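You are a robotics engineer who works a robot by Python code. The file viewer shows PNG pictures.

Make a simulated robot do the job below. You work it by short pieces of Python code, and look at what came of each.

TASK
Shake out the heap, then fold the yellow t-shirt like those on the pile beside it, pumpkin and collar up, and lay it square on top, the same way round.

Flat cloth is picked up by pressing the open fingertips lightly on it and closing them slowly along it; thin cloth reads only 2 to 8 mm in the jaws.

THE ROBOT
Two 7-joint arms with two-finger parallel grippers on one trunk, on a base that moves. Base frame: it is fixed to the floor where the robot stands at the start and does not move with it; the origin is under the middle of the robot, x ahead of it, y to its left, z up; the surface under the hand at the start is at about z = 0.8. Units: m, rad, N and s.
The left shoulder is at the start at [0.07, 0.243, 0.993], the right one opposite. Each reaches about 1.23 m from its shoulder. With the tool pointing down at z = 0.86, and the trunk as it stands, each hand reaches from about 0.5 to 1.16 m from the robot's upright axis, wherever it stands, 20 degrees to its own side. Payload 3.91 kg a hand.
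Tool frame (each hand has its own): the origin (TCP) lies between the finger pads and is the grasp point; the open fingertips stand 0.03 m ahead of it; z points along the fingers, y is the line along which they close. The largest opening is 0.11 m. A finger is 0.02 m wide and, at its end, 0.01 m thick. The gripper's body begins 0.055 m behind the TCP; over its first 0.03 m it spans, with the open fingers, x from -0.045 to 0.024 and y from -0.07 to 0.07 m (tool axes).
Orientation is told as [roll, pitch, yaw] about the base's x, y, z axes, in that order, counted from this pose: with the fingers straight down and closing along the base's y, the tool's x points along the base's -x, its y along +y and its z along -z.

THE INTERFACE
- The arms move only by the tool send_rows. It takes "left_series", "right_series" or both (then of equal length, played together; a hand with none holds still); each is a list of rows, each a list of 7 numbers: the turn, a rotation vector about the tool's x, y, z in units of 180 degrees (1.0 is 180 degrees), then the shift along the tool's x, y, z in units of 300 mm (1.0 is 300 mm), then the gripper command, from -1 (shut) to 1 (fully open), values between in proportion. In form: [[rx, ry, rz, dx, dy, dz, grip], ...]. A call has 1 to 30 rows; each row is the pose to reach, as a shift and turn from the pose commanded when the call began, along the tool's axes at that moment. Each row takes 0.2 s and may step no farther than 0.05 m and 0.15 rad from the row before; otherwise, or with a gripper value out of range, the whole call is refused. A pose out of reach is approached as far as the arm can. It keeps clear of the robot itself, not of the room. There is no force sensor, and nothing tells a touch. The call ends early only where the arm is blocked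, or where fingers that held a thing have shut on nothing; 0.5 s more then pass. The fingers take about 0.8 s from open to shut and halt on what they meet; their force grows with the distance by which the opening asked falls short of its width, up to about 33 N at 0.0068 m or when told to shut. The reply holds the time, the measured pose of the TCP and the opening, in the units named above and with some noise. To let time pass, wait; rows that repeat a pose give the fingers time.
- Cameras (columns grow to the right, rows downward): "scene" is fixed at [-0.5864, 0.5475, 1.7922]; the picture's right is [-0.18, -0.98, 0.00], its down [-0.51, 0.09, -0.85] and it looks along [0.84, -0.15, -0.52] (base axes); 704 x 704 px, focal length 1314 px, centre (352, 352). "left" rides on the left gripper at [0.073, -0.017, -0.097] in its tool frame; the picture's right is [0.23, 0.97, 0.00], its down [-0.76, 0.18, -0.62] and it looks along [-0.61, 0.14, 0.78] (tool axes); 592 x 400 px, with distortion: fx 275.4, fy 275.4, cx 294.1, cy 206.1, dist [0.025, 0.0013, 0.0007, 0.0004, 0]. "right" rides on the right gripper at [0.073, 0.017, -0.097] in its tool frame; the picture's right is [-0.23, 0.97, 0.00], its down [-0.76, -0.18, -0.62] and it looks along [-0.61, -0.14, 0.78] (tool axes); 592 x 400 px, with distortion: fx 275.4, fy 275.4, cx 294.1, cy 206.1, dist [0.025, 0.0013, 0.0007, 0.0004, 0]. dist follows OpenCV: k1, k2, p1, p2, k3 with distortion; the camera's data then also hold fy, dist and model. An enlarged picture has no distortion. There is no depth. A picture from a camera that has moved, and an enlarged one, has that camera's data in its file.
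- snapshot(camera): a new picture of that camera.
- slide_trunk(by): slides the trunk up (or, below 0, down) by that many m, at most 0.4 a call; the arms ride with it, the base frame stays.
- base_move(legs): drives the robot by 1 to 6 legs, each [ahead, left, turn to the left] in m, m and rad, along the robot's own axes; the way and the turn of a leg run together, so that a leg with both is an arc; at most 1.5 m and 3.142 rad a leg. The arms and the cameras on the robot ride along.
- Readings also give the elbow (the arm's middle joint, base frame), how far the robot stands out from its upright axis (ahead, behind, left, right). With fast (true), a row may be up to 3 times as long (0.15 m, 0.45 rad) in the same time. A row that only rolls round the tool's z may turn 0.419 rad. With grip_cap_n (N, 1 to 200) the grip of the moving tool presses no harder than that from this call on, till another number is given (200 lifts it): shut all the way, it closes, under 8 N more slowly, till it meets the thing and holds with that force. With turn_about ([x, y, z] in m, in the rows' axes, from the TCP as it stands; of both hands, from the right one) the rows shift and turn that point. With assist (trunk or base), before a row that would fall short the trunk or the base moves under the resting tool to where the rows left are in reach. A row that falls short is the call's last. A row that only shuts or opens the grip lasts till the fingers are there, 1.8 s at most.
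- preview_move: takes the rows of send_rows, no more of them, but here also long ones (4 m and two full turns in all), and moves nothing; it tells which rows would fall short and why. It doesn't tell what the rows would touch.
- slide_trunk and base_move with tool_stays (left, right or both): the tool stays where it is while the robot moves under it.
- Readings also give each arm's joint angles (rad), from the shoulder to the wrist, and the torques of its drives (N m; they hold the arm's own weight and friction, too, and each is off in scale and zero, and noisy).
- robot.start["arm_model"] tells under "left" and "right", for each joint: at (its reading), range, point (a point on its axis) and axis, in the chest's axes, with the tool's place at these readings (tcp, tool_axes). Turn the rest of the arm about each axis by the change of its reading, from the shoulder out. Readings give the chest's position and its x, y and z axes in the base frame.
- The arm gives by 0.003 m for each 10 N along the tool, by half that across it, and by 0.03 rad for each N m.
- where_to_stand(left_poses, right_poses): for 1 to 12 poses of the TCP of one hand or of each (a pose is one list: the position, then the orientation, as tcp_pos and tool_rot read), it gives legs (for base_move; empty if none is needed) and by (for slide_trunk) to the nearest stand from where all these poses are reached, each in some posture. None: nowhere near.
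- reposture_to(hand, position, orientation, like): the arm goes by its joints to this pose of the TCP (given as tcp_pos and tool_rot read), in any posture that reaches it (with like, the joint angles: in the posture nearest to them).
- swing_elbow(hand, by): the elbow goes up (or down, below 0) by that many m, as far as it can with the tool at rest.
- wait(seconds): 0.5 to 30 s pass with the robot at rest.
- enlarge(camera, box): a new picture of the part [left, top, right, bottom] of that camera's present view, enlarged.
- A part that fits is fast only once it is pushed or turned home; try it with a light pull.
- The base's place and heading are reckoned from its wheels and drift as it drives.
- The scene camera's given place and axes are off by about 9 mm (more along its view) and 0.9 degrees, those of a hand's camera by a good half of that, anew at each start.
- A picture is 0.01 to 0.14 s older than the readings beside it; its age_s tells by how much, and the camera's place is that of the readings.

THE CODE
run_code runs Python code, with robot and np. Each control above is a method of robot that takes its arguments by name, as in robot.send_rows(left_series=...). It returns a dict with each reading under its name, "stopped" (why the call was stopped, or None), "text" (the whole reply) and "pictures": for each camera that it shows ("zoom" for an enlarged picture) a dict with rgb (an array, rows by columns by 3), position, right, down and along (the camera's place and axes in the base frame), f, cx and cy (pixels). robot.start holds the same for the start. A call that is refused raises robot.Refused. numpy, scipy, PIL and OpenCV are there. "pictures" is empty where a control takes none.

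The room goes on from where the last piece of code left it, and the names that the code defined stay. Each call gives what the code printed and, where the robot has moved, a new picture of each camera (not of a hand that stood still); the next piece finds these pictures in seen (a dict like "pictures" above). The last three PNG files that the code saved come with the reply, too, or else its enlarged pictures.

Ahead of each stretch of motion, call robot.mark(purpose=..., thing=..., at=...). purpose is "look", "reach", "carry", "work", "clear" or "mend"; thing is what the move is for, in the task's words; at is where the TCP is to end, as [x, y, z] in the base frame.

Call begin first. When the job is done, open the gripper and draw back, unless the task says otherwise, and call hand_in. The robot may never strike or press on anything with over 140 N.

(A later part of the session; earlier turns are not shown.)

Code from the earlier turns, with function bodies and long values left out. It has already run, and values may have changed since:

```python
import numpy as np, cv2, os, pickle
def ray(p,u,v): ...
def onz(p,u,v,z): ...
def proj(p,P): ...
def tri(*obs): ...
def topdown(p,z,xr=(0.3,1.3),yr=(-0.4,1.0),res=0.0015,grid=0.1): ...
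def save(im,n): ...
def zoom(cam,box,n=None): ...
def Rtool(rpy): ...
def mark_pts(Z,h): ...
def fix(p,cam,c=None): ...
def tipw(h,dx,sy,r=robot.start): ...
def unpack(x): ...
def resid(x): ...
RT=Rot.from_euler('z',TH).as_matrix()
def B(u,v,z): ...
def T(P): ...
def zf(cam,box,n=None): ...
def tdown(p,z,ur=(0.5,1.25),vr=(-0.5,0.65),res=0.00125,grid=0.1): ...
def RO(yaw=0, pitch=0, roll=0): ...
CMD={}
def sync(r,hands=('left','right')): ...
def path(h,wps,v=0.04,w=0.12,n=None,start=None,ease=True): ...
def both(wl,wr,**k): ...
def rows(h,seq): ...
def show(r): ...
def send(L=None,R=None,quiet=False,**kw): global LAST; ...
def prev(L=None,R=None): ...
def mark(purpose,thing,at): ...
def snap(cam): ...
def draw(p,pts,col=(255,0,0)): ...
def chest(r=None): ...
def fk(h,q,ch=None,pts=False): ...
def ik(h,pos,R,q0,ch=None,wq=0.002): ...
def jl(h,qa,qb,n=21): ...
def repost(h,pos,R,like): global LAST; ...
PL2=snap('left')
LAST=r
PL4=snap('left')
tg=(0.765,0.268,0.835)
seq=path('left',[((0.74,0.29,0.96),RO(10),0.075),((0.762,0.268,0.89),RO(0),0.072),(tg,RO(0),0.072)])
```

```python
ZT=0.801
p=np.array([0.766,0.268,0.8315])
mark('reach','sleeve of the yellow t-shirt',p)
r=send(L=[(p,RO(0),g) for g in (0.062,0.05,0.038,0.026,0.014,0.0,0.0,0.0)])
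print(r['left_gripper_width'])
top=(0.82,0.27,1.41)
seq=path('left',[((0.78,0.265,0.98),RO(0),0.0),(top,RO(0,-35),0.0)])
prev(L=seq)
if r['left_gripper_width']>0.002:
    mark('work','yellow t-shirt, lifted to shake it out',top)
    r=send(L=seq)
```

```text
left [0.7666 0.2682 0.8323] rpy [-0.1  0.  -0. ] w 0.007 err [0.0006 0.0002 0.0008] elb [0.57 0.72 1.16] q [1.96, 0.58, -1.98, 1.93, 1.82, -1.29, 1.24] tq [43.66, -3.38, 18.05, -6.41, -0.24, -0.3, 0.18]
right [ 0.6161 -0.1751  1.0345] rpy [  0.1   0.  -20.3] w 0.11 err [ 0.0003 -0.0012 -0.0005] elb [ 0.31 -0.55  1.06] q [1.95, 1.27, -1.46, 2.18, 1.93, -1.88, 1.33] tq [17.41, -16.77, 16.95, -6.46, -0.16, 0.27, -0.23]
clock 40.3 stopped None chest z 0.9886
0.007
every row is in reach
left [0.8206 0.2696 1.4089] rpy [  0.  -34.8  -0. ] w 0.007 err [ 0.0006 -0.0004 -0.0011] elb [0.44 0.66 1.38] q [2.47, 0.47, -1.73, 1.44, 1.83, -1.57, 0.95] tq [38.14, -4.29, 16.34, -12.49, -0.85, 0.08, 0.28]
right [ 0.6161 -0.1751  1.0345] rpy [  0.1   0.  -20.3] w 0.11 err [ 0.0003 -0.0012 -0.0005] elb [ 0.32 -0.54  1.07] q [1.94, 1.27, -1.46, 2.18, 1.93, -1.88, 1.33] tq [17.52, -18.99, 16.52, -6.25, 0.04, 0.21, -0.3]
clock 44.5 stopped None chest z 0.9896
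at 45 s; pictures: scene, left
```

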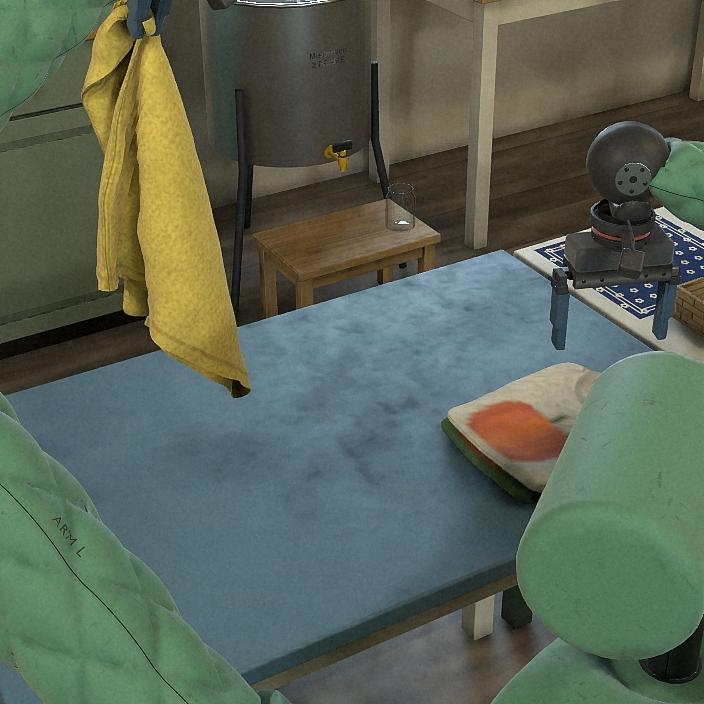

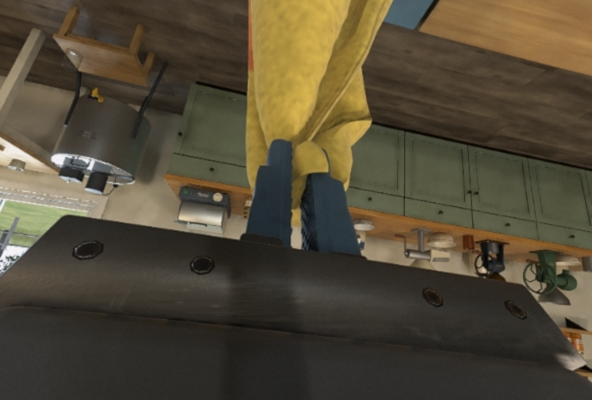

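```python
Za=zf('scene',[40,0,250,210],'a.png'); Zb=zf('scene',[50,190,270,410],'b.png'); Zc=zf('left',[220,0,420,200],'c.png')
```

```text
at 47 s; pictures: a.png, b.png, c.png
```

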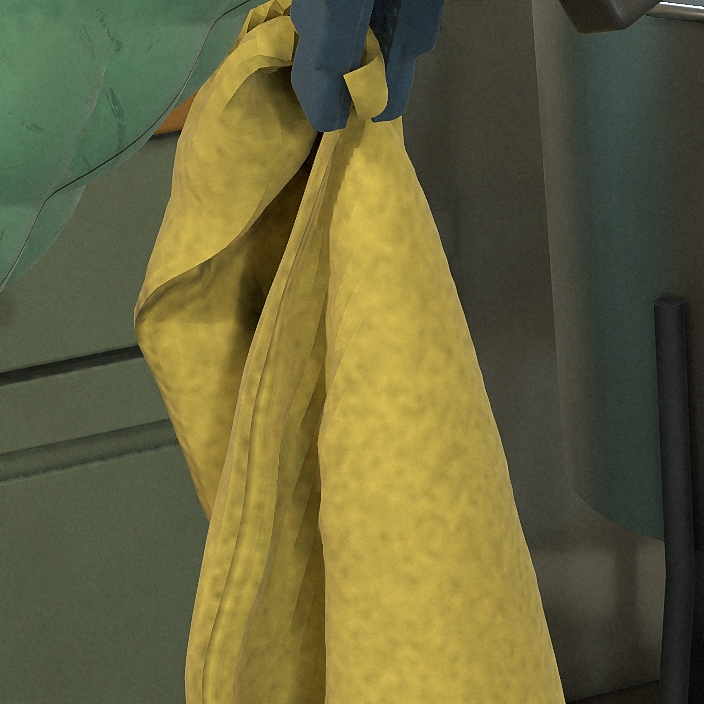

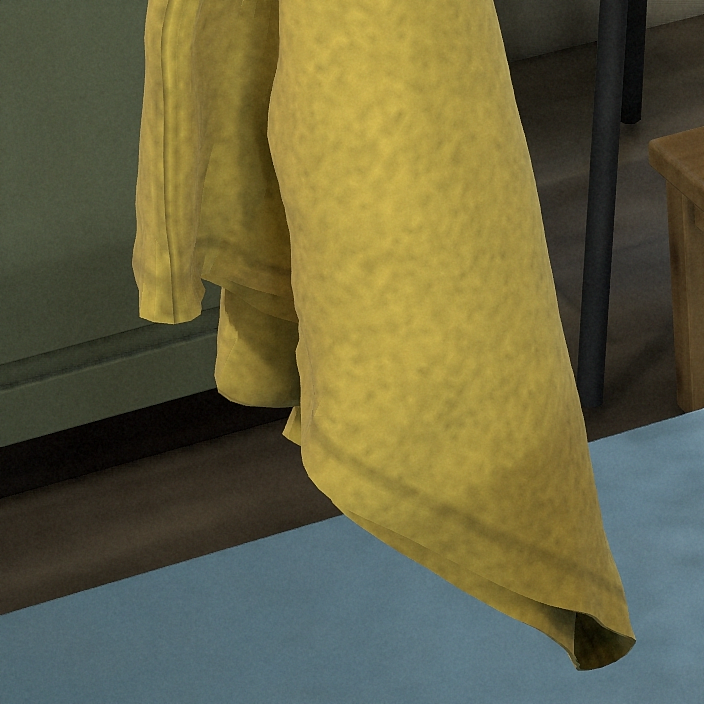

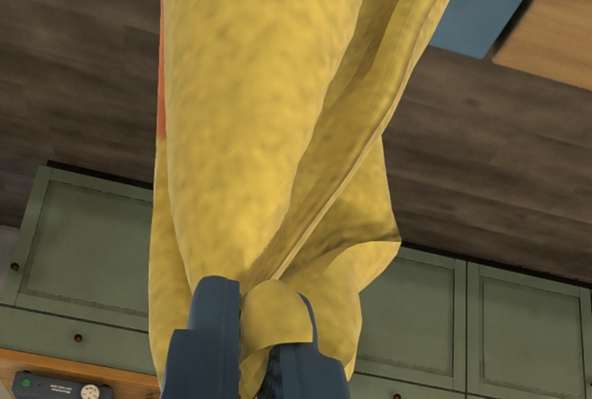

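```python
def sim(h,seq,step=4):
    qq=np.array(LAST[h+'_joint angles'])
    for p_,R_,g_ in seq[::step]+seq[-1:]:
        qq,e=ik(h,p_,R_,qq); J=fk(h,qq,pts=True)[2]; print(h,qq.round(2),round(e,3),'elb',J[3].round(2),'wr',J[5].round(2))
tl=(0.82,0.28,1.40); tr=(0.80,-0.06,1.10)
Ls,Rs=both([(tl,RO(-90,-25),0.0)],[(tr,RO(90,-75),0.08)])
sim('left',Ls); sim('right',Rs); prev(Ls,Rs)
```

```text
left [ 2.45  0.48 -1.73  1.43  1.83 -1.56  0.91] 0.0 elb [0.45 0.65 1.37] wr [0.71 0.27 1.57]
left [ 2.39  0.52 -1.64  1.42  1.9  -1.52  0.59] 0.0 elb [0.46 0.67 1.35] wr [0.72 0.3  1.57]
left [ 2.31  0.54 -1.55  1.38  2.   -1.54  0.25] 0.0 elb [0.48 0.68 1.32] wr [0.74 0.33 1.57]
left [ 2.25  0.53 -1.47  1.32  2.1  -1.61 -0.08] 0.0 elb [0.51 0.68 1.3 ] wr [0.77 0.35 1.57]
left [ 2.19  0.49 -1.4   1.23  2.19 -1.74 -0.4 ] 0.0 elb [0.53 0.66 1.28] wr [0.8  0.36 1.57]
left [ 2.16  0.47 -1.36  1.18  2.23 -1.82 -0.57] 0.0 elb [0.54 0.65 1.28] wr [0.82 0.36 1.57]
right [ 1.94  1.25 -1.46  2.17  1.92 -1.85  1.3 ] 0.0 elb [ 0.32 -0.55  1.06] wr [ 0.61 -0.17  1.23]
right [ 1.89  1.28 -1.4   2.16  1.87 -1.57  0.92] 0.0 elb [ 0.31 -0.55  1.05] wr [ 0.61 -0.19  1.23]
right [ 1.8   1.29 -1.35  2.11  1.93 -1.26  0.49] 0.0 elb [ 0.31 -0.56  1.04] wr [ 0.63 -0.22  1.21]
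right [ 1.67  1.27 -1.27  2.02  2.13 -1.04 -0.04] 0.0 elb [ 0.33 -0.55  1.02] wr [ 0.68 -0.24  1.19]
right [ 1.47  1.16 -1.11  1.88  2.43 -1.01 -0.63] 0.0 elb [ 0.38 -0.53  0.98] wr [ 0.75 -0.25  1.16]
right [ 1.39  1.07 -1.02  1.77  2.56 -1.1  -0.93] 0.0 elb [ 0.42 -0.5   0.95] wr [ 0.8  -0.24  1.15]
every row is in reach
at 47 s; pictures: scene
```

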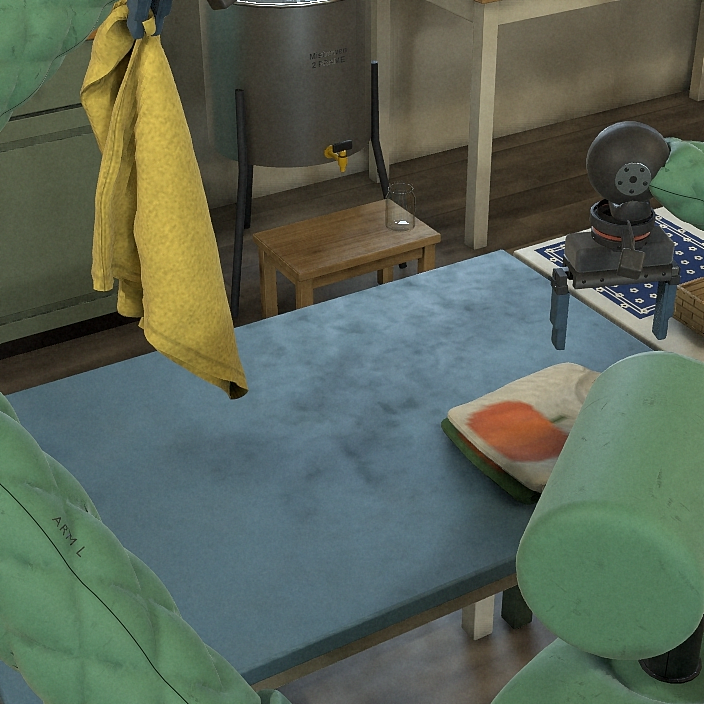

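```python
mark('reach','other shoulder of the yellow t-shirt',tr)
r=send(Ls,Rs)
Za=zf('scene',[40,0,300,260],'a.png'); Zb=zf('scene',[40,170,300,430],'b.png')
```

```text
left [0.8198 0.2799 1.3992] rpy [ -0.1 -24.9 -89.9] w 0.0065 err [-0.0002 -0.0001 -0.0008] elb [0.53 0.66 1.28] q [2.17, 0.48, -1.37, 1.21, 2.24, -1.81, -0.55] tq [45.48, -5.41, 16.26, -7.24, -0.08, 0.0, 0.1]
right [ 0.7984 -0.0598  1.1014] rpy [ -0.9 -75.   90.8] w 0.079 err [-0.0016  0.0002  0.0014] elb [ 0.41 -0.51  0.97] q [1.42, 1.1, -1.06, 1.8, 2.59, -1.07, -0.96] tq [25.62, 7.31, 18.94, -0.74, 0.65, 0.87, -0.16]
clock 52.8 stopped None chest z 0.9938
at 54 s; pictures: scene, right, left, a.png, b.png
```

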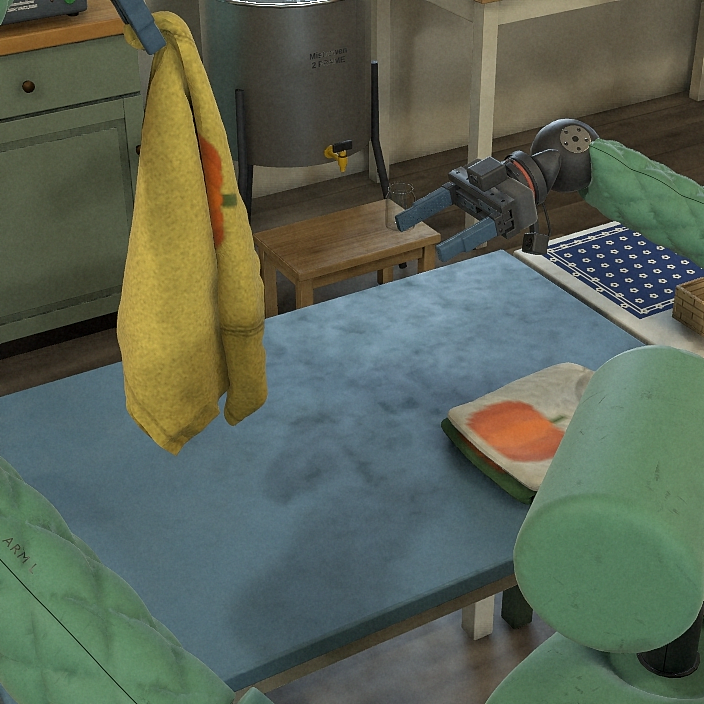

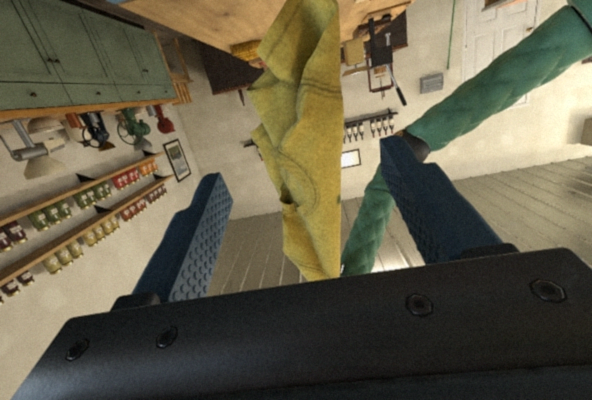

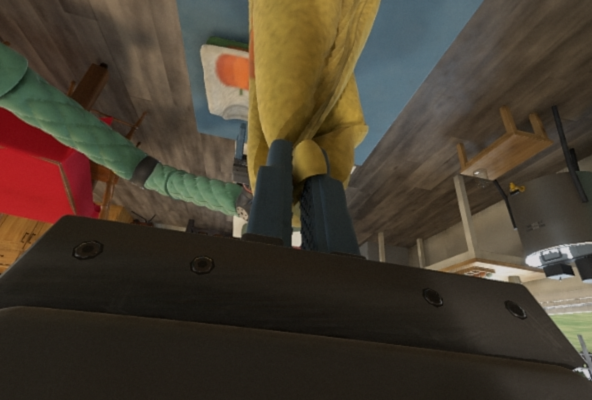

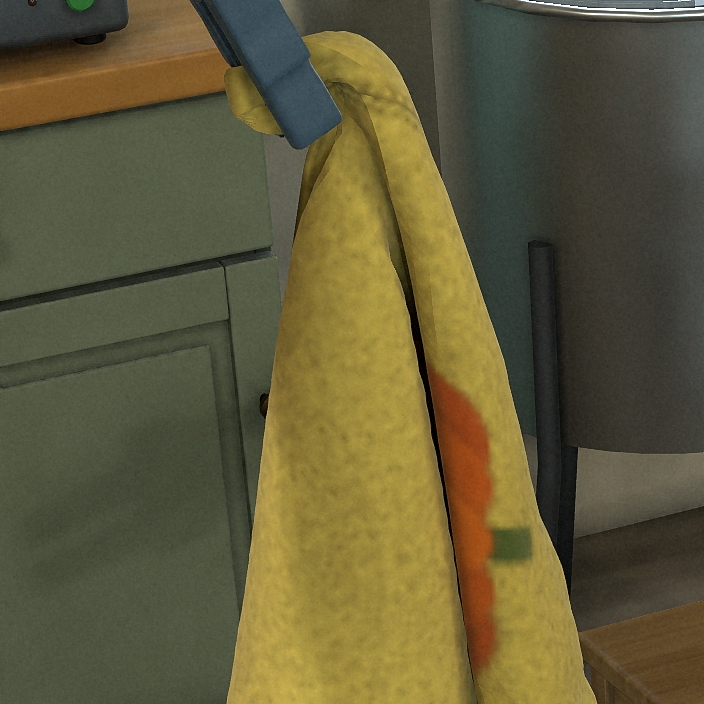

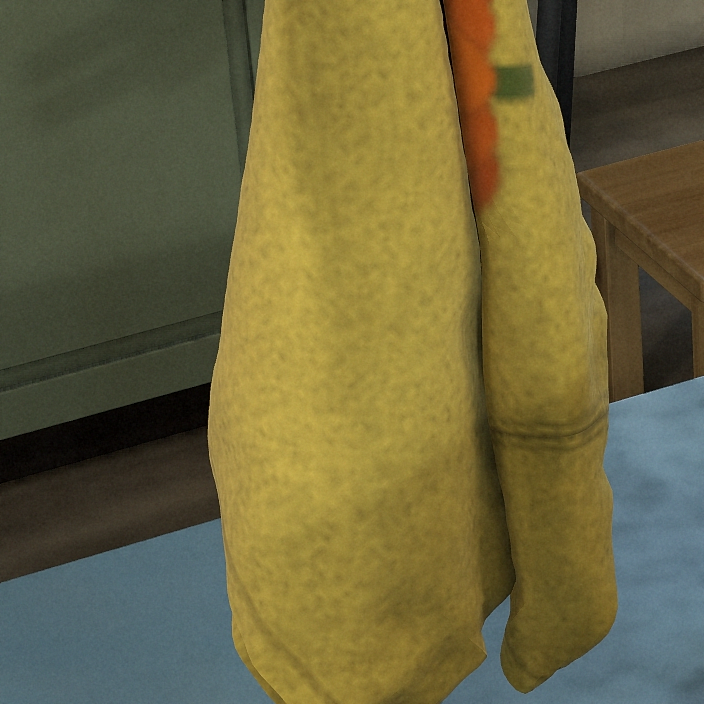

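```python
Zr1=zf('right',[200,0,400,135]); Zr2=zf('right',[200,110,400,245]); Zs=zf('scene',[180,230,380,430],'c.png')
save(np.vstack([Zr1['rgb'],Zr2['rgb']]),'a.png')
def vplane(p,axis,val,ar,zr,res=0.0008,grid=0.05):
    # rectify on plane u=val (axis 0) or v=val (axis 1); seen from the robot / from the right
    a=np.arange(ar[1],ar[0],-res); zs=np.arange(zr[1],zr[0],-res); Zg,A=np.meshgrid(zs,a,indexing='ij')
    P=np.stack([np.full_like(A,val),A,Zg],-1) if axis==0 else np.stack([A,np.full_like(A,val),Zg],-1)
    uv=proj(p,P@RT.T).astype(np.float32); im=cv2.remap(np.ascontiguousarray(p['rgb']),uv[...,0],uv[...,1],cv2.INTER_LINEAR); ov=im.copy()
    for z in np.arange(np.ceil(zr[0]/grid)*grid,zr[1],grid):
        r=int(round((zr[1]-z)/res)); cv2.line(ov,(0,r),(im.shape[1],r),(255,255,255),1)
        for I in (im,ov): cv2.putText(I,f'{z:.2f}',(2,r-2),0,0.4,(255,255,255),1)
    for y in np.arange(np.ceil(ar[0]/grid)*grid,ar[1],grid):
        c=int(round((ar[1]-y)/res)); cv2.line(ov,(c,0),(c,im.shape[0]),(255,255,255),1)
        for I in (im,ov): cv2.putText(I,f'{y:.2f}',(c+2,12),0,0.4,(255,255,255),1)
    return cv2.addWeighted(im,0.75,ov,0.25,0)
Zr=zf('right',[100,0,520,284]); Zs2=zf('scene',[0,0,470,470])
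save(np.hstack([vplane(Zr,1,0.2,(0.7,1.0),(0.85,1.45)),vplane(Zs2,0,0.82,(0.1,0.4),(0.85,1.45))]),'b.png')
```

```text
at 55 s; pictures: c.png, a.png, b.png
```

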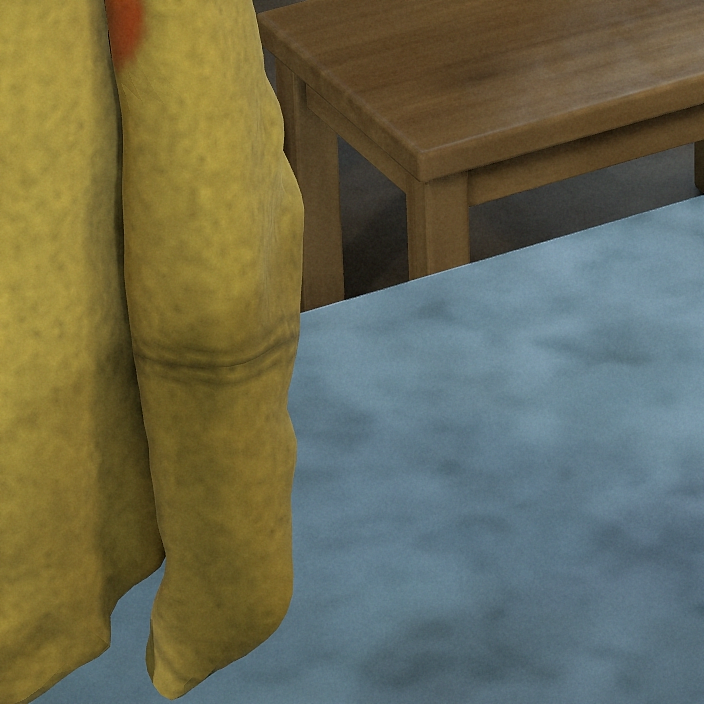

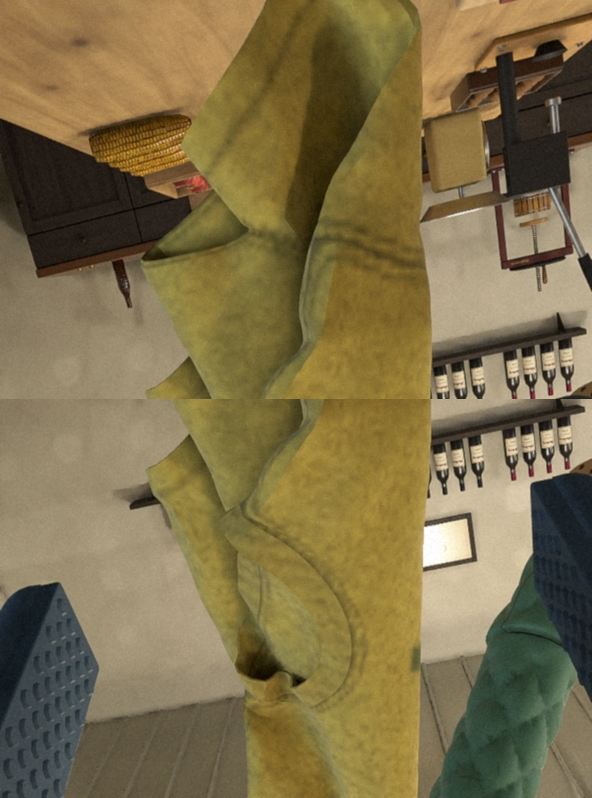

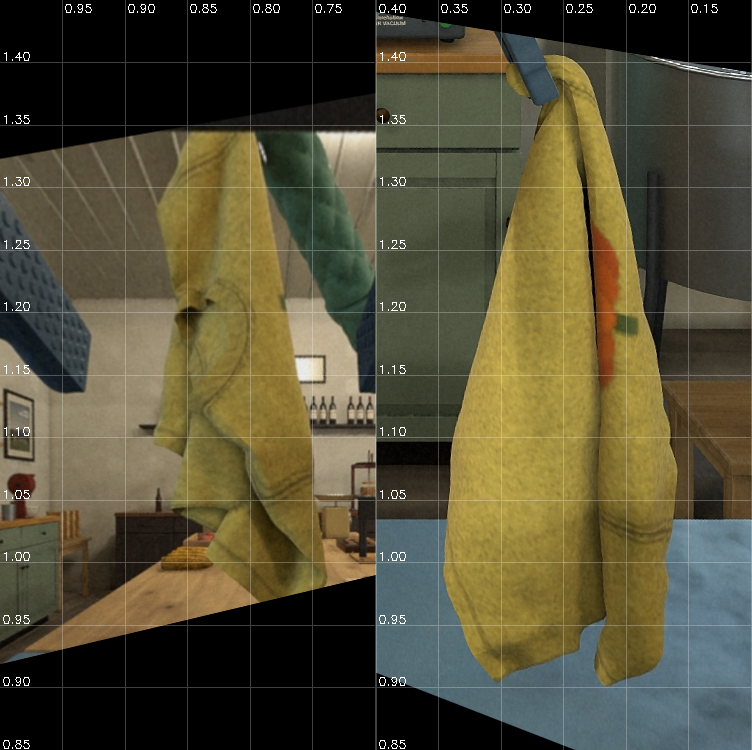

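```python
for nm,a,b in [('seam top',(Zr1,318,228),(Zs,298,328)),('seam side',(Zr1,424,268),(Zs,200,372)),('bump1',(Zr1,301,343),(Zs,303,207)),('bump2',(Zr1,328,187),(Zs,296,440)),('stem',(Zr2,413,260),(Zs2,353,301)),('cuff top',(Zr1,416,25),(Zs,289,612))]:
    X,e=tri(a,b); print(nm,T(X).round(3),e)
Zl=zf('left',[220,0,400,180],'a.png')
```

```text
seam top [0.789 0.178 1.048] [0.0005, 0.0005]
seam side [0.746 0.232 1.073] [0.0007, 0.0007]
bump1 [0.803 0.168 1.085] [0.0016, 0.0016]
bump2 [0.777 0.189 1.027] [0.0089, 0.0089]
stem [0.775 0.21  1.213] [0.0002, 0.0002]
cuff top [0.737 0.212 0.985] [0.0021, 0.0021]
at 55 s; pictures: a.png
```

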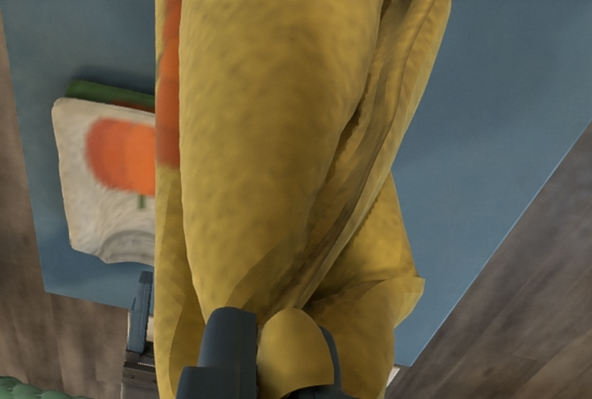

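```python
Rg=RO(122,-85); G=np.array([0.790,0.177,1.055]); pre=G-Rg[:,2]*0.075
Rs=path('right',[(pre,Rg,0.055)])
sim('right',Rs); prev(R=Rs)
mark('reach','other shoulder of the yellow t-shirt',G)
r=send(R=Rs)
Zr1=zf('right',[180,20,440,196],'a.png'); Zs=zf('scene',[180,230,380,430],'b.png')
```

```text
right [ 1.42  1.06 -1.07  1.77  2.61 -1.1  -0.98] 0.0 elb [ 0.43 -0.5   0.96] wr [ 0.81 -0.23  1.14]
right [ 1.35  0.7  -1.06  1.56  2.76 -1.36 -1.17] 0.0 elb [ 0.56 -0.37  0.91] wr [ 0.92 -0.06  1.08]
right [ 1.35  0.67 -1.06  1.53  2.77 -1.39 -1.19] 0.0 elb [ 0.57 -0.35  0.91] wr [ 0.93 -0.05  1.08]
every row is in reach
!! clock: 57.5
left_tcp_pos: [0.6678, 0.5504, 1.4]
left_tool_rot: [-0.002, -0.435, -1.21]
left_gripper_width: 0.0065
left_joint angles: [2.178, 0.471, -1.372, 1.206, 2.241, -1.81, -0.546]
left_joint torques: [45.06, -4.97, 15.35, -7.17, -0.06, 0.06, 0.18]
left_elbow: [0.265, 0.804, 1.284]
right_tcp_pos: [0.7473, 0.3346, 1.0785]
right_tool_rot: [0.045, -1.417, 2.25]
right_gripper_width: 0.0541
right_joint angles: [1.269, 0.792, -0.888, 1.658, 2.621, -1.306, -1.026]
right_joint torques: [31.34, 8.77, 18.88, 2.63, 0.52, 0.79, -0.32]
right_elbow: [0.63, -0.194, 0.896]
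right joints allow a turn about the tool's z of: [4.189, -2.443]
trunk travel left (down, up): [-0.438, 0.502]
robot x, y, heading: [-0.0144, 0.2156, 0.364]
stands out: [0.89, 0.27, 0.55, 0.71]
chest position: [-0.006, 0.2114, 0.9927]
chest axes: [[0.934, 0.3572, -0.0099], [-0.3572, 0.934, 0.0012], [0.0097, 0.0024, 1.0]]
stopped in row 6 (right hand): the arm was blocked; the commanded pose is now the measured one
left [0.8197 0.2774 1.4   ] rpy [ -0.1 -24.9 -90.1] w 0.0065 err [-0.0003 -0.0026  0.    ] elb [0.53 0.66 1.28] q [2.18, 0.47, -1.37, 1.21, 2.24, -1.81, -0.55] tq [45.06, -4.97, 15.35, -7.17, -0.06, 0.06, 0.18]
right [0.8174 0.0474 1.0785] rpy [  2.6 -81.2 108.1] w 0.0541 err [-0.0122 -0.0662  0.017 ] elb [ 0.52 -0.41  0.9 ] q [1.27, 0.79, -0.89, 1.66, 2.62, -1.31, -1.03] tq [31.34, 8.77, 18.88, 2.63, 0.52, 0.79, -0.32]
clock 57.5 stopped stopped in row 6 (right hand): the arm was blocked; the commanded pose is now the measured one chest z 0.9927
at 58 s; pictures: scene, right, a.png, b.png
```

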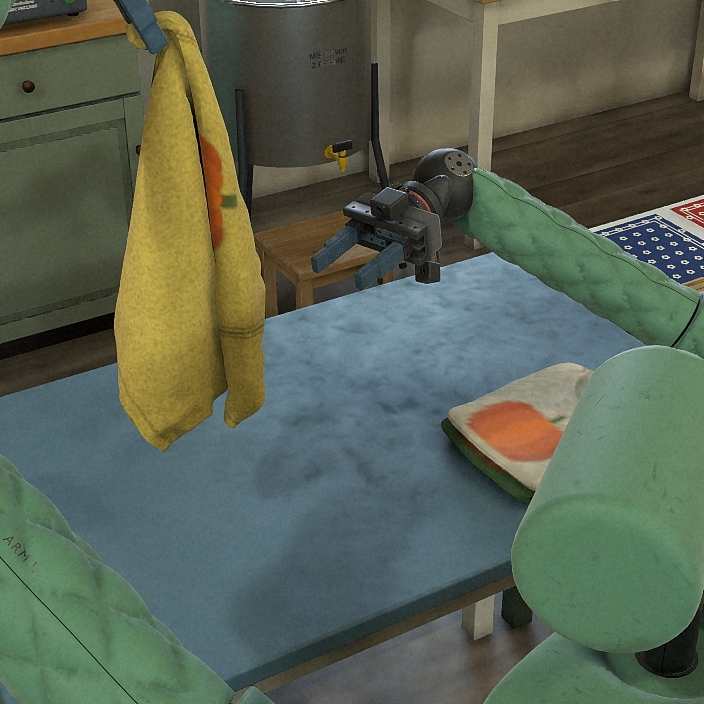

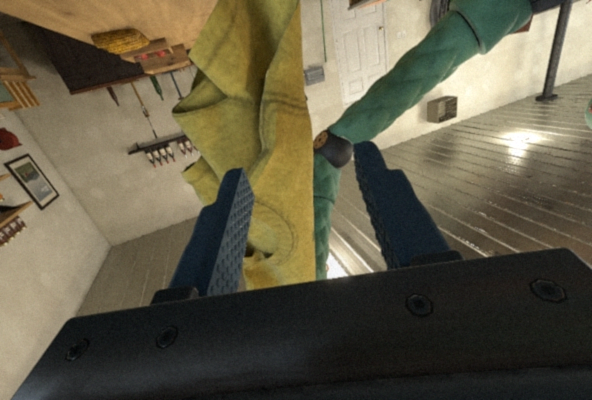

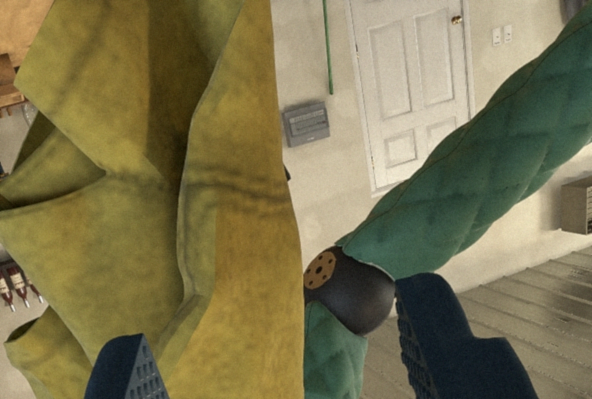

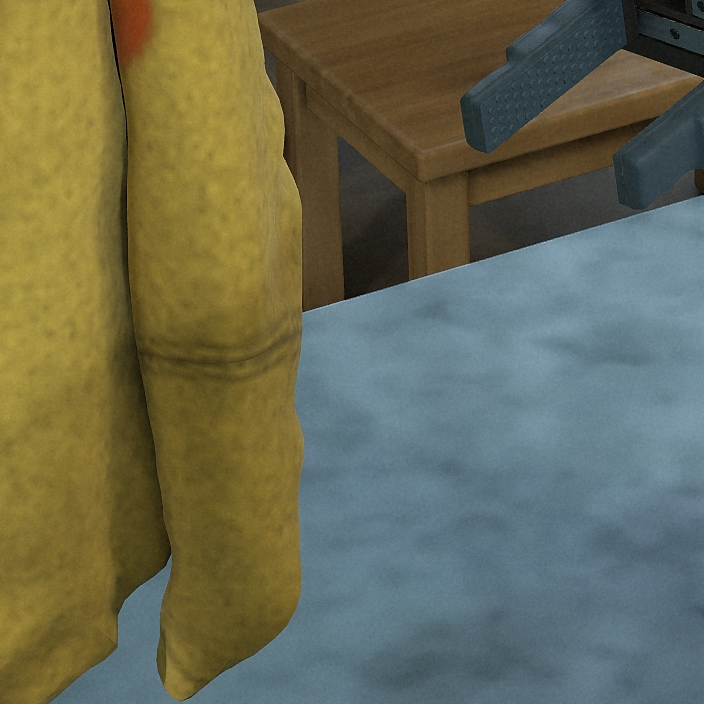

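```python
mark('mend','right elbow, clear of the table',CMD['right'][0])
r=robot.swing_elbow(hand='right',by=0.25); LAST=r; show(r); sync(r)
def clear(h,seq,step=2):
    qq=np.array(LAST[h+'_joint angles']); zmin=9; emax=0
    for p_,R_,g_ in seq[::step]+seq[-1:]:
        qq,e=ik(h,p_,R_,qq); J=fk(h,qq,pts=True)[2]; zmin=min(zmin,J[3][2]); emax=max(emax,e)
    return round(zmin,3),round(emax,4),qq.round(2).tolist()
_send=send
def send(L=None,R=None,zlim=1.02,**kw):
    for h,S in (('left',L),('right',R)):
        if S and len(S)>2:
            c=clear(h,S)
            if c[0]<zlim or c[1]>0.004: raise RuntimeError(f'{h} elbow low or out of reach: {c}')
    return _send(L,R,**kw)
Rs=path('right',[(pre,Rg,0.055)])
sim('right',Rs,2); prev(R=Rs)
```

```text
left [0.8203 0.277  1.3994] rpy [ -0.1 -24.9 -90.1] w 0.0065 err [ 0.0006 -0.0003 -0.0006] elb [0.53 0.66 1.28] q [2.18, 0.47, -1.37, 1.2, 2.24, -1.81, -0.55] tq [46.62, -5.4, 15.98, -7.1, -0.06, 0.02, 0.1]
right [0.8175 0.0468 1.0783] rpy [  2.7 -81.2 108. ] w 0.0541 err [ 0.0001 -0.0007 -0.0002] elb [ 0.5  -0.44  0.98] q [1.51, 0.88, -1.25, 1.66, 2.85, -1.23, -1.22] tq [31.38, 0.09, 20.28, 0.28, 0.67, 0.79, -0.19]
clock 59.3 stopped None chest z 0.9917
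right [ 1.46  0.81 -1.2   1.61  2.83 -1.28 -1.22] 0.0 elb [ 0.53 -0.41  0.96] wr [ 0.9 -0.1  1.1]
right [ 1.41  0.69 -1.15  1.53  2.83 -1.37 -1.24] 0.0 elb [ 0.57 -0.36  0.93] wr [ 0.93 -0.05  1.08]
right [ 1.41  0.69 -1.15  1.53  2.83 -1.37 -1.23] 0.0 elb [ 0.57 -0.36  0.93] wr [ 0.93 -0.05  1.08]
every row is in reach
at 60 s; pictures: scene
```

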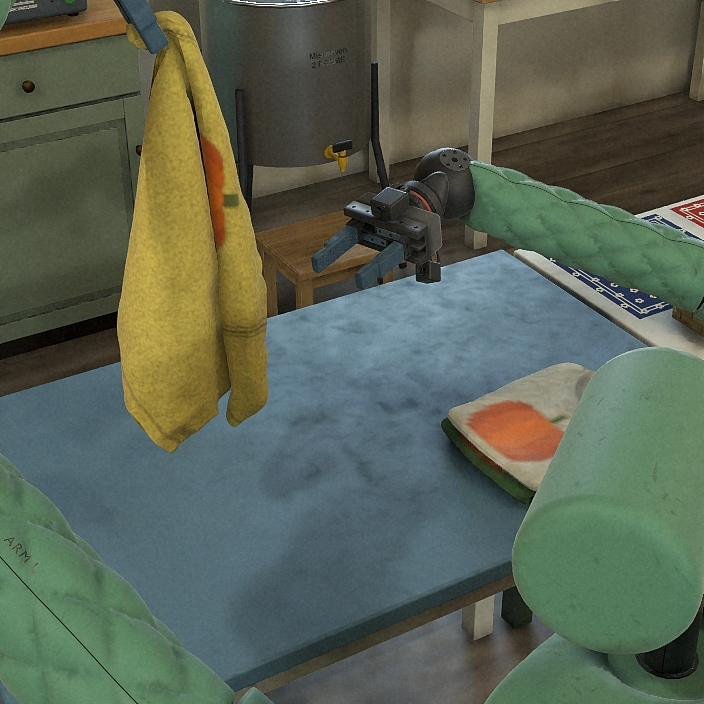

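```python
mark('mend','elbows, clear of the table',CMD['right'][0]+np.array([0,0,0.15]))
r=robot.slide_trunk(by=0.15); LAST=r; sync(r); show(r)
G=np.array([0.790,0.177,1.205]); Rg=RO(120,-80); pre=G-Rg[:,2]*0.075
Rs=path('right',[(pre,Rg,0.055)])
print(clear('right',Rs))
mark('reach','other shoulder of the yellow t-shirt',G)
r=send(R=Rs)
Zr1=zf('right',[180,20,440,196],'a.png'); Zs=zf('scene',[170,90,390,310],'b.png')
```

```text
left [0.822  0.2767 1.5479] rpy [ -0.2 -24.9 -90. ] w 0.0065 err [0. 0. 0.] elb [0.53 0.66 1.43] q [2.18, 0.47, -1.37, 1.21, 2.24, -1.81, -0.55] tq [46.67, -4.28, 16.95, -6.16, 0.03, 0.01, 0.19]
right [0.8184 0.0467 1.2271] rpy [  3.  -81.2 107.6] w 0.0541 err [0. 0. 0.] elb [ 0.5  -0.44  1.13] q [1.51, 0.88, -1.25, 1.66, 2.85, -1.23, -1.22] tq [31.09, 2.97, 20.18, 0.22, 0.49, 0.77, -0.26]
clock 62.1 stopped None chest z 1.1422
(np.float64(1.122), np.float64(0.0), [1.51, 0.72, -1.26, 1.56, 2.83, -1.34, -1.25])
left [0.8208 0.277  1.5486] rpy [ -0.1 -24.9 -90.1] w 0.0065 err [-0.0012  0.0002  0.0007] elb [0.53 0.66 1.43] q [2.18, 0.47, -1.37, 1.21, 2.24, -1.81, -0.54] tq [46.37, -4.25, 17.32, -6.1, 0.03, 0.09, 0.21]
right [0.8264 0.1133 1.2188] rpy [ -0.  -79.8 120.3] w 0.0541 err [-0.0005  0.0003  0.0008] elb [ 0.56 -0.36  1.08] q [1.4, 0.7, -1.08, 1.58, 2.71, -1.37, -1.15] tq [34.44, 3.93, 19.8, 3.3, 0.63, 0.88, -0.24]
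clock 63.3 stopped None chest z 1.1423
at 64 s; pictures: scene, right, left, a.png, b.png
```

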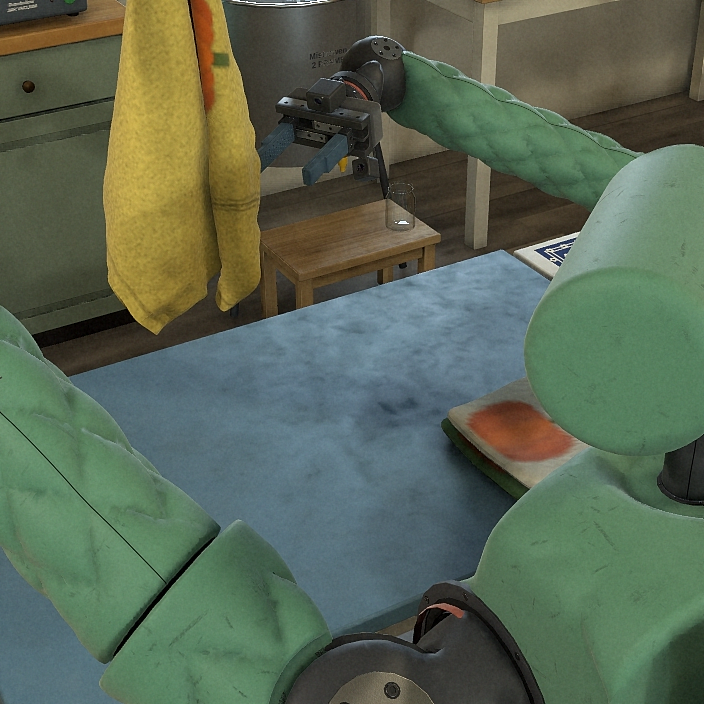

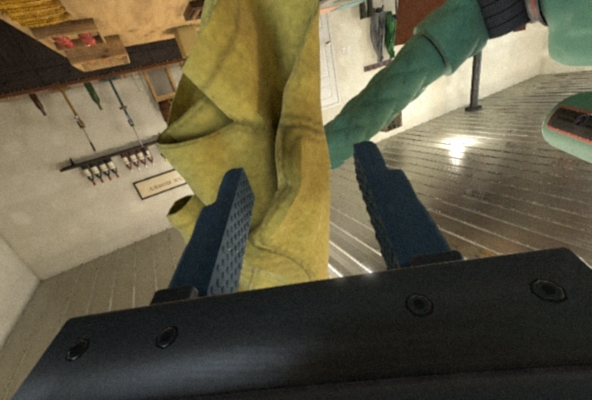

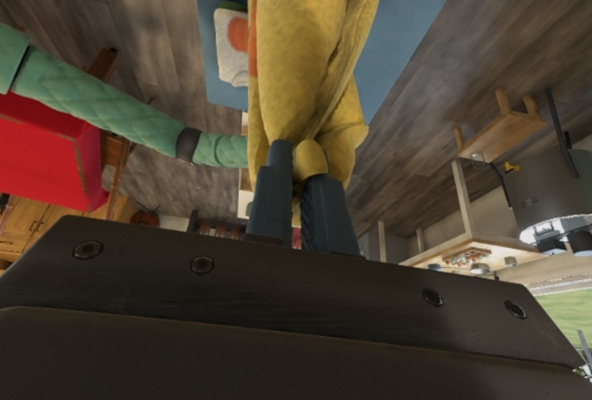

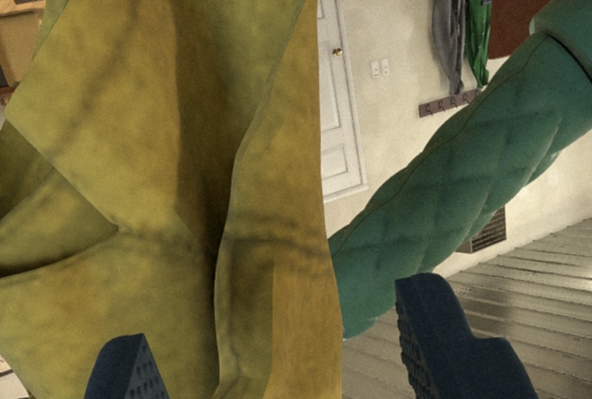

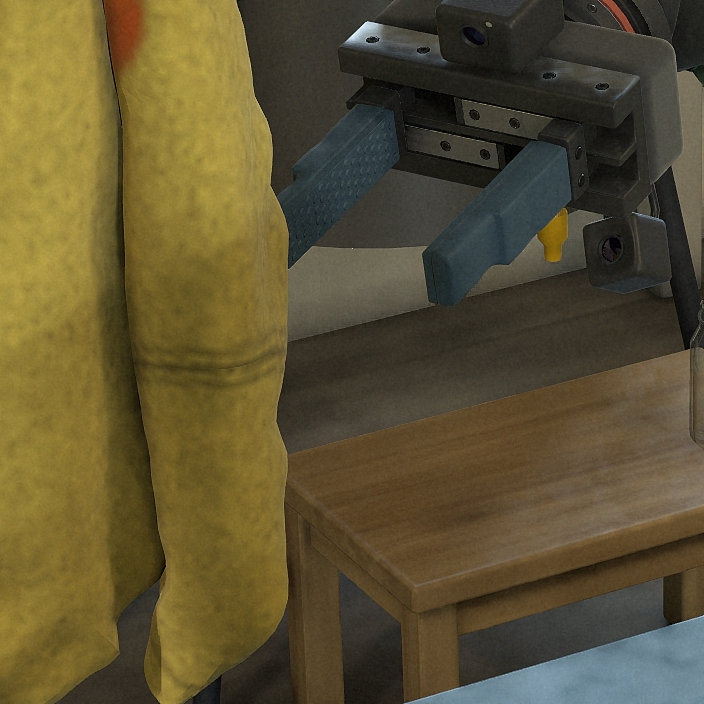

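```python
X,e=tri((Zr1,221,240),(Zs,284,337)); X=T(X); print(X.round(4),e, 'tool frame',(CMD['right'][1].T@(X-CMD['right'][0])).round(4))
X2,e=tri((Zr1,218,375),(Zs,288,232)); X2=T(X2); print(X2.round(4),e,(CMD['right'][1].T@(X2-CMD['right'][0])).round(4))
```

```text
[0.8049 0.1692 1.1957] [0.001, 0.001] tool frame [ 0.0116 -0.009   0.0627]
[0.8186 0.1596 1.2258] [0.0014, 0.0014] [-0.0154 -0.0161  0.0425]
at 64 s; pictures: none, as the robot has not moved
```

```python
p0,R0,_=CMD['right']; G=p0+R0@np.array([-0.002,-0.008,0.055])
mark('reach','other shoulder of the yellow t-shirt',G)
Rs=path('right',[(G,R0,0.055)],v=0.025)
r=send(R=Rs)
Zr1=zf('right',[180,60,440,236],'a.png'); Zs=zf('scene',[170,90,390,310],'b.png')
```

```text
left [0.821  0.2777 1.5486] rpy [ -0.2 -24.9 -90.1] w 0.0065 err [-0.001   0.0009  0.0007] elb [0.53 0.66 1.43] q [2.18, 0.47, -1.37, 1.21, 2.24, -1.81, -0.54] tq [46.17, -5.39, 16.69, -6.42, 0.02, 0.02, 0.28]
right [0.8058 0.1649 1.211 ] rpy [ -0.  -79.7 120.2] w 0.0541 err [-0.0008  0.0007  0.0006] elb [ 0.58 -0.32  1.03] q [1.27, 0.6, -0.9, 1.64, 2.55, -1.34, -1.01] tq [34.42, 6.49, 17.48, 4.65, 0.73, 0.83, -0.23]
clock 65.0 stopped None chest z 1.1427
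at 65 s; pictures: scene, right, a.png, b.png
```

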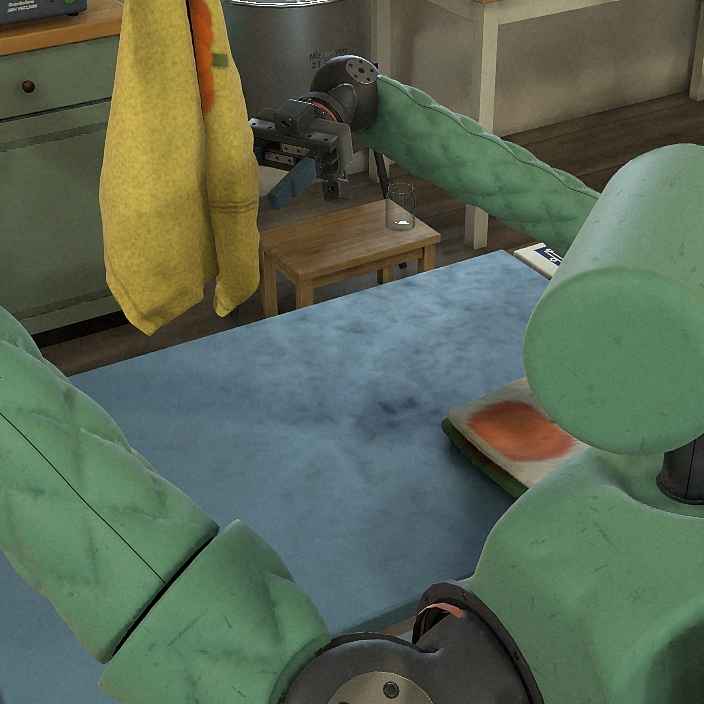

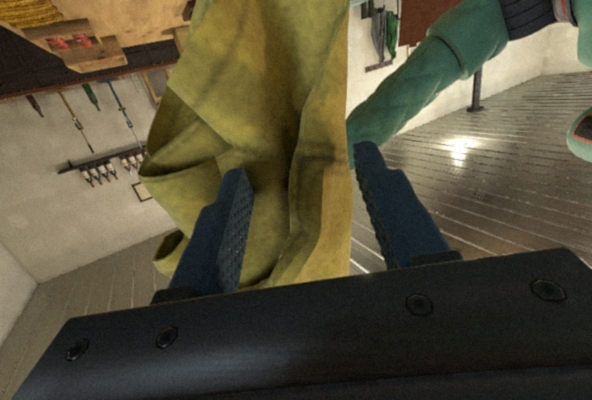

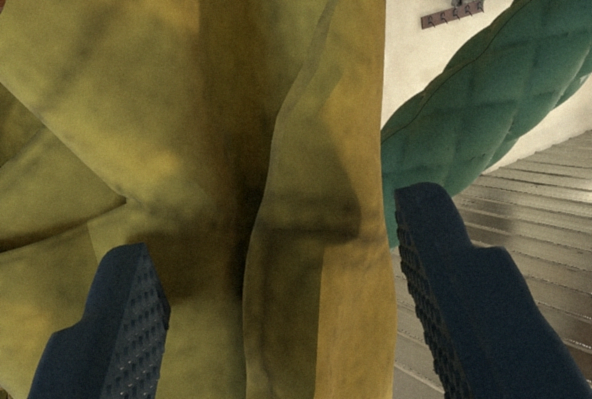

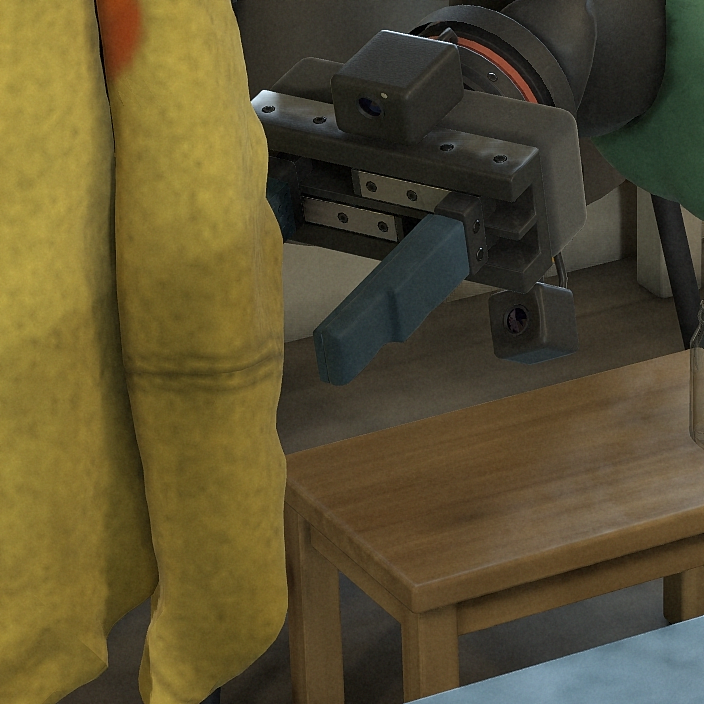

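```python
p0,R0,_=CMD['right']
r=send(R=[(p0,R0,0.0)])
Zr1=zf('right',[180,60,440,236],'a.png'); Zs=zf('scene',[170,90,390,310],'b.png')
```

```text
left [0.8208 0.2775 1.5488] rpy [ -0.1 -24.9 -90.1] w 0.0065 err [-0.0012  0.0008  0.0009] elb [0.53 0.66 1.43] q [2.18, 0.47, -1.37, 1.21, 2.24, -1.81, -0.54] tq [46.25, -4.79, 16.65, -6.71, -0.13, 0.05, 0.04]
right [0.8051 0.165  1.2115] rpy [  0.7 -79.9 119.5] w 0.0023 err [-0.0016  0.0007  0.0011] elb [ 0.58 -0.32  1.03] q [1.26, 0.6, -0.9, 1.64, 2.55, -1.34, -1.01] tq [34.76, 4.26, 17.71, 3.35, 0.36, 0.88, -0.33]
clock 68.3 stopped None chest z 1.1427
at 69 s; pictures: scene, right, a.png, b.png
```

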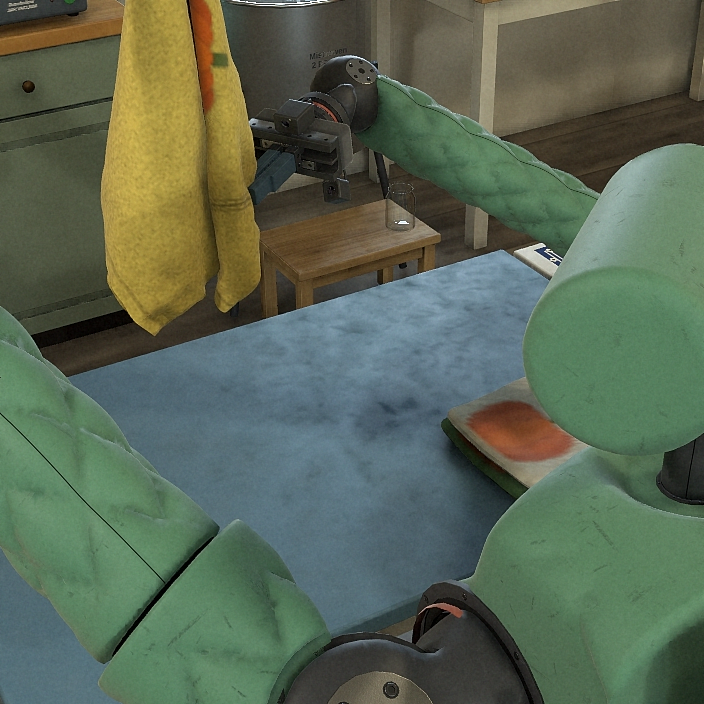

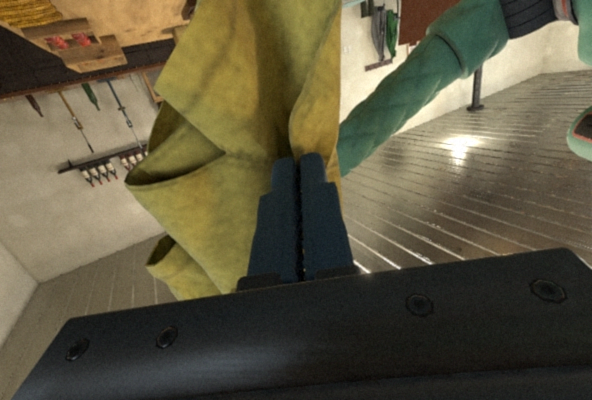

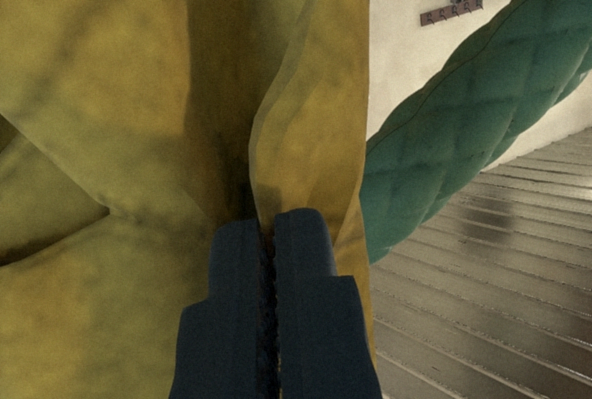

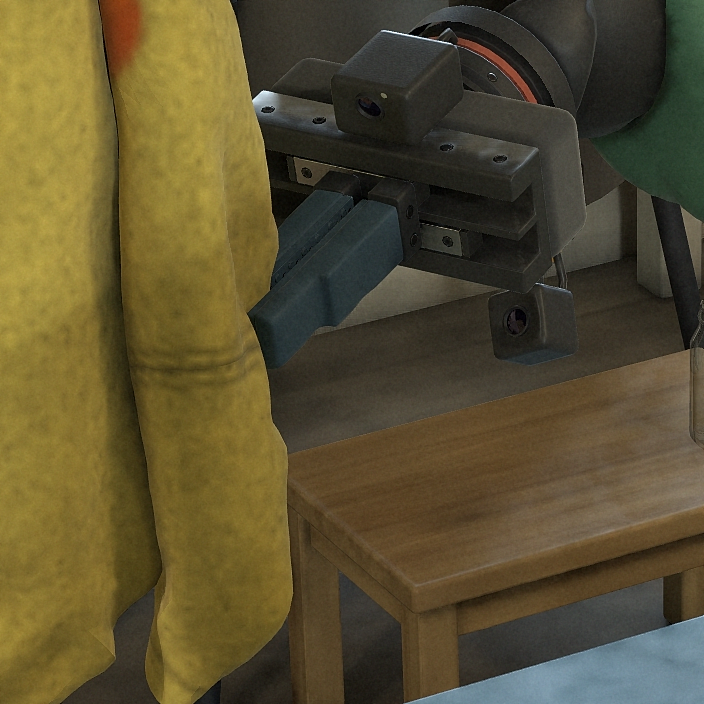

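```python
tl=(0.82,0.41,1.39); tr=(0.82,0.075,1.39)
Ls,Rs=both([((0.82,0.34,1.49),RO(-90,-25),0.0),(tl,RO(-90,-25),0.0)],[((0.81,0.11,1.28),RO(105,-55),0.0),(tr,RO(90,-25),0.0)],v=0.03,w=0.1)
def tip(s): return s[0]+s[1][:,2]*0.025
print([round(float(np.linalg.norm(tip(a)-tip(b))),3) for a,b in zip(Ls,Rs)], np.linalg.norm(tip(CMD['left'])-tip(CMD['right'])))
print(clear('left',Ls),clear('right',Rs))
mark('work','yellow t-shirt, opened between the hands',tr)
r=send(Ls,Rs)
Zs=zf('scene',[0,0,440,440],'a.png')
```

```text
[0.326, 0.314, 0.303, 0.294, 0.287, 0.282, 0.281, 0.283, 0.288, 0.297, 0.309, 0.314] 0.3303125137327744
(np.float64(1.324), np.float64(0.0), [2.01, 0.78, -1.4, 1.52, 2.18, -1.7, -0.64]) (np.float64(1.028), np.float64(0.0), [1.88, 0.64, -1.19, 1.52, 2.06, -1.75, -0.48])
left [0.8191 0.4103 1.3918] rpy [ -0.2 -25.  -90.1] w 0.0065 err [-0.0009  0.0003  0.0018] elb [0.49 0.8  1.33] q [2.02, 0.78, -1.4, 1.53, 2.18, -1.71, -0.62] tq [43.96, -8.86, 19.43, -5.91, 0.0, -0.07, 0.19]
right [0.819  0.0749 1.3903] rpy [ -0.  -24.9  90.1] w 0.0023 err [-0.001  -0.0001  0.0003] elb [ 0.55 -0.34  1.3 ] q [1.89, 0.65, -1.19, 1.54, 2.07, -1.75, -0.48] tq [33.04, -8.57, 18.8, -3.42, -0.08, 0.56, -0.34]
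clock 72.6 stopped None chest z 1.1429
at 73 s; pictures: scene, right, left, a.png
```

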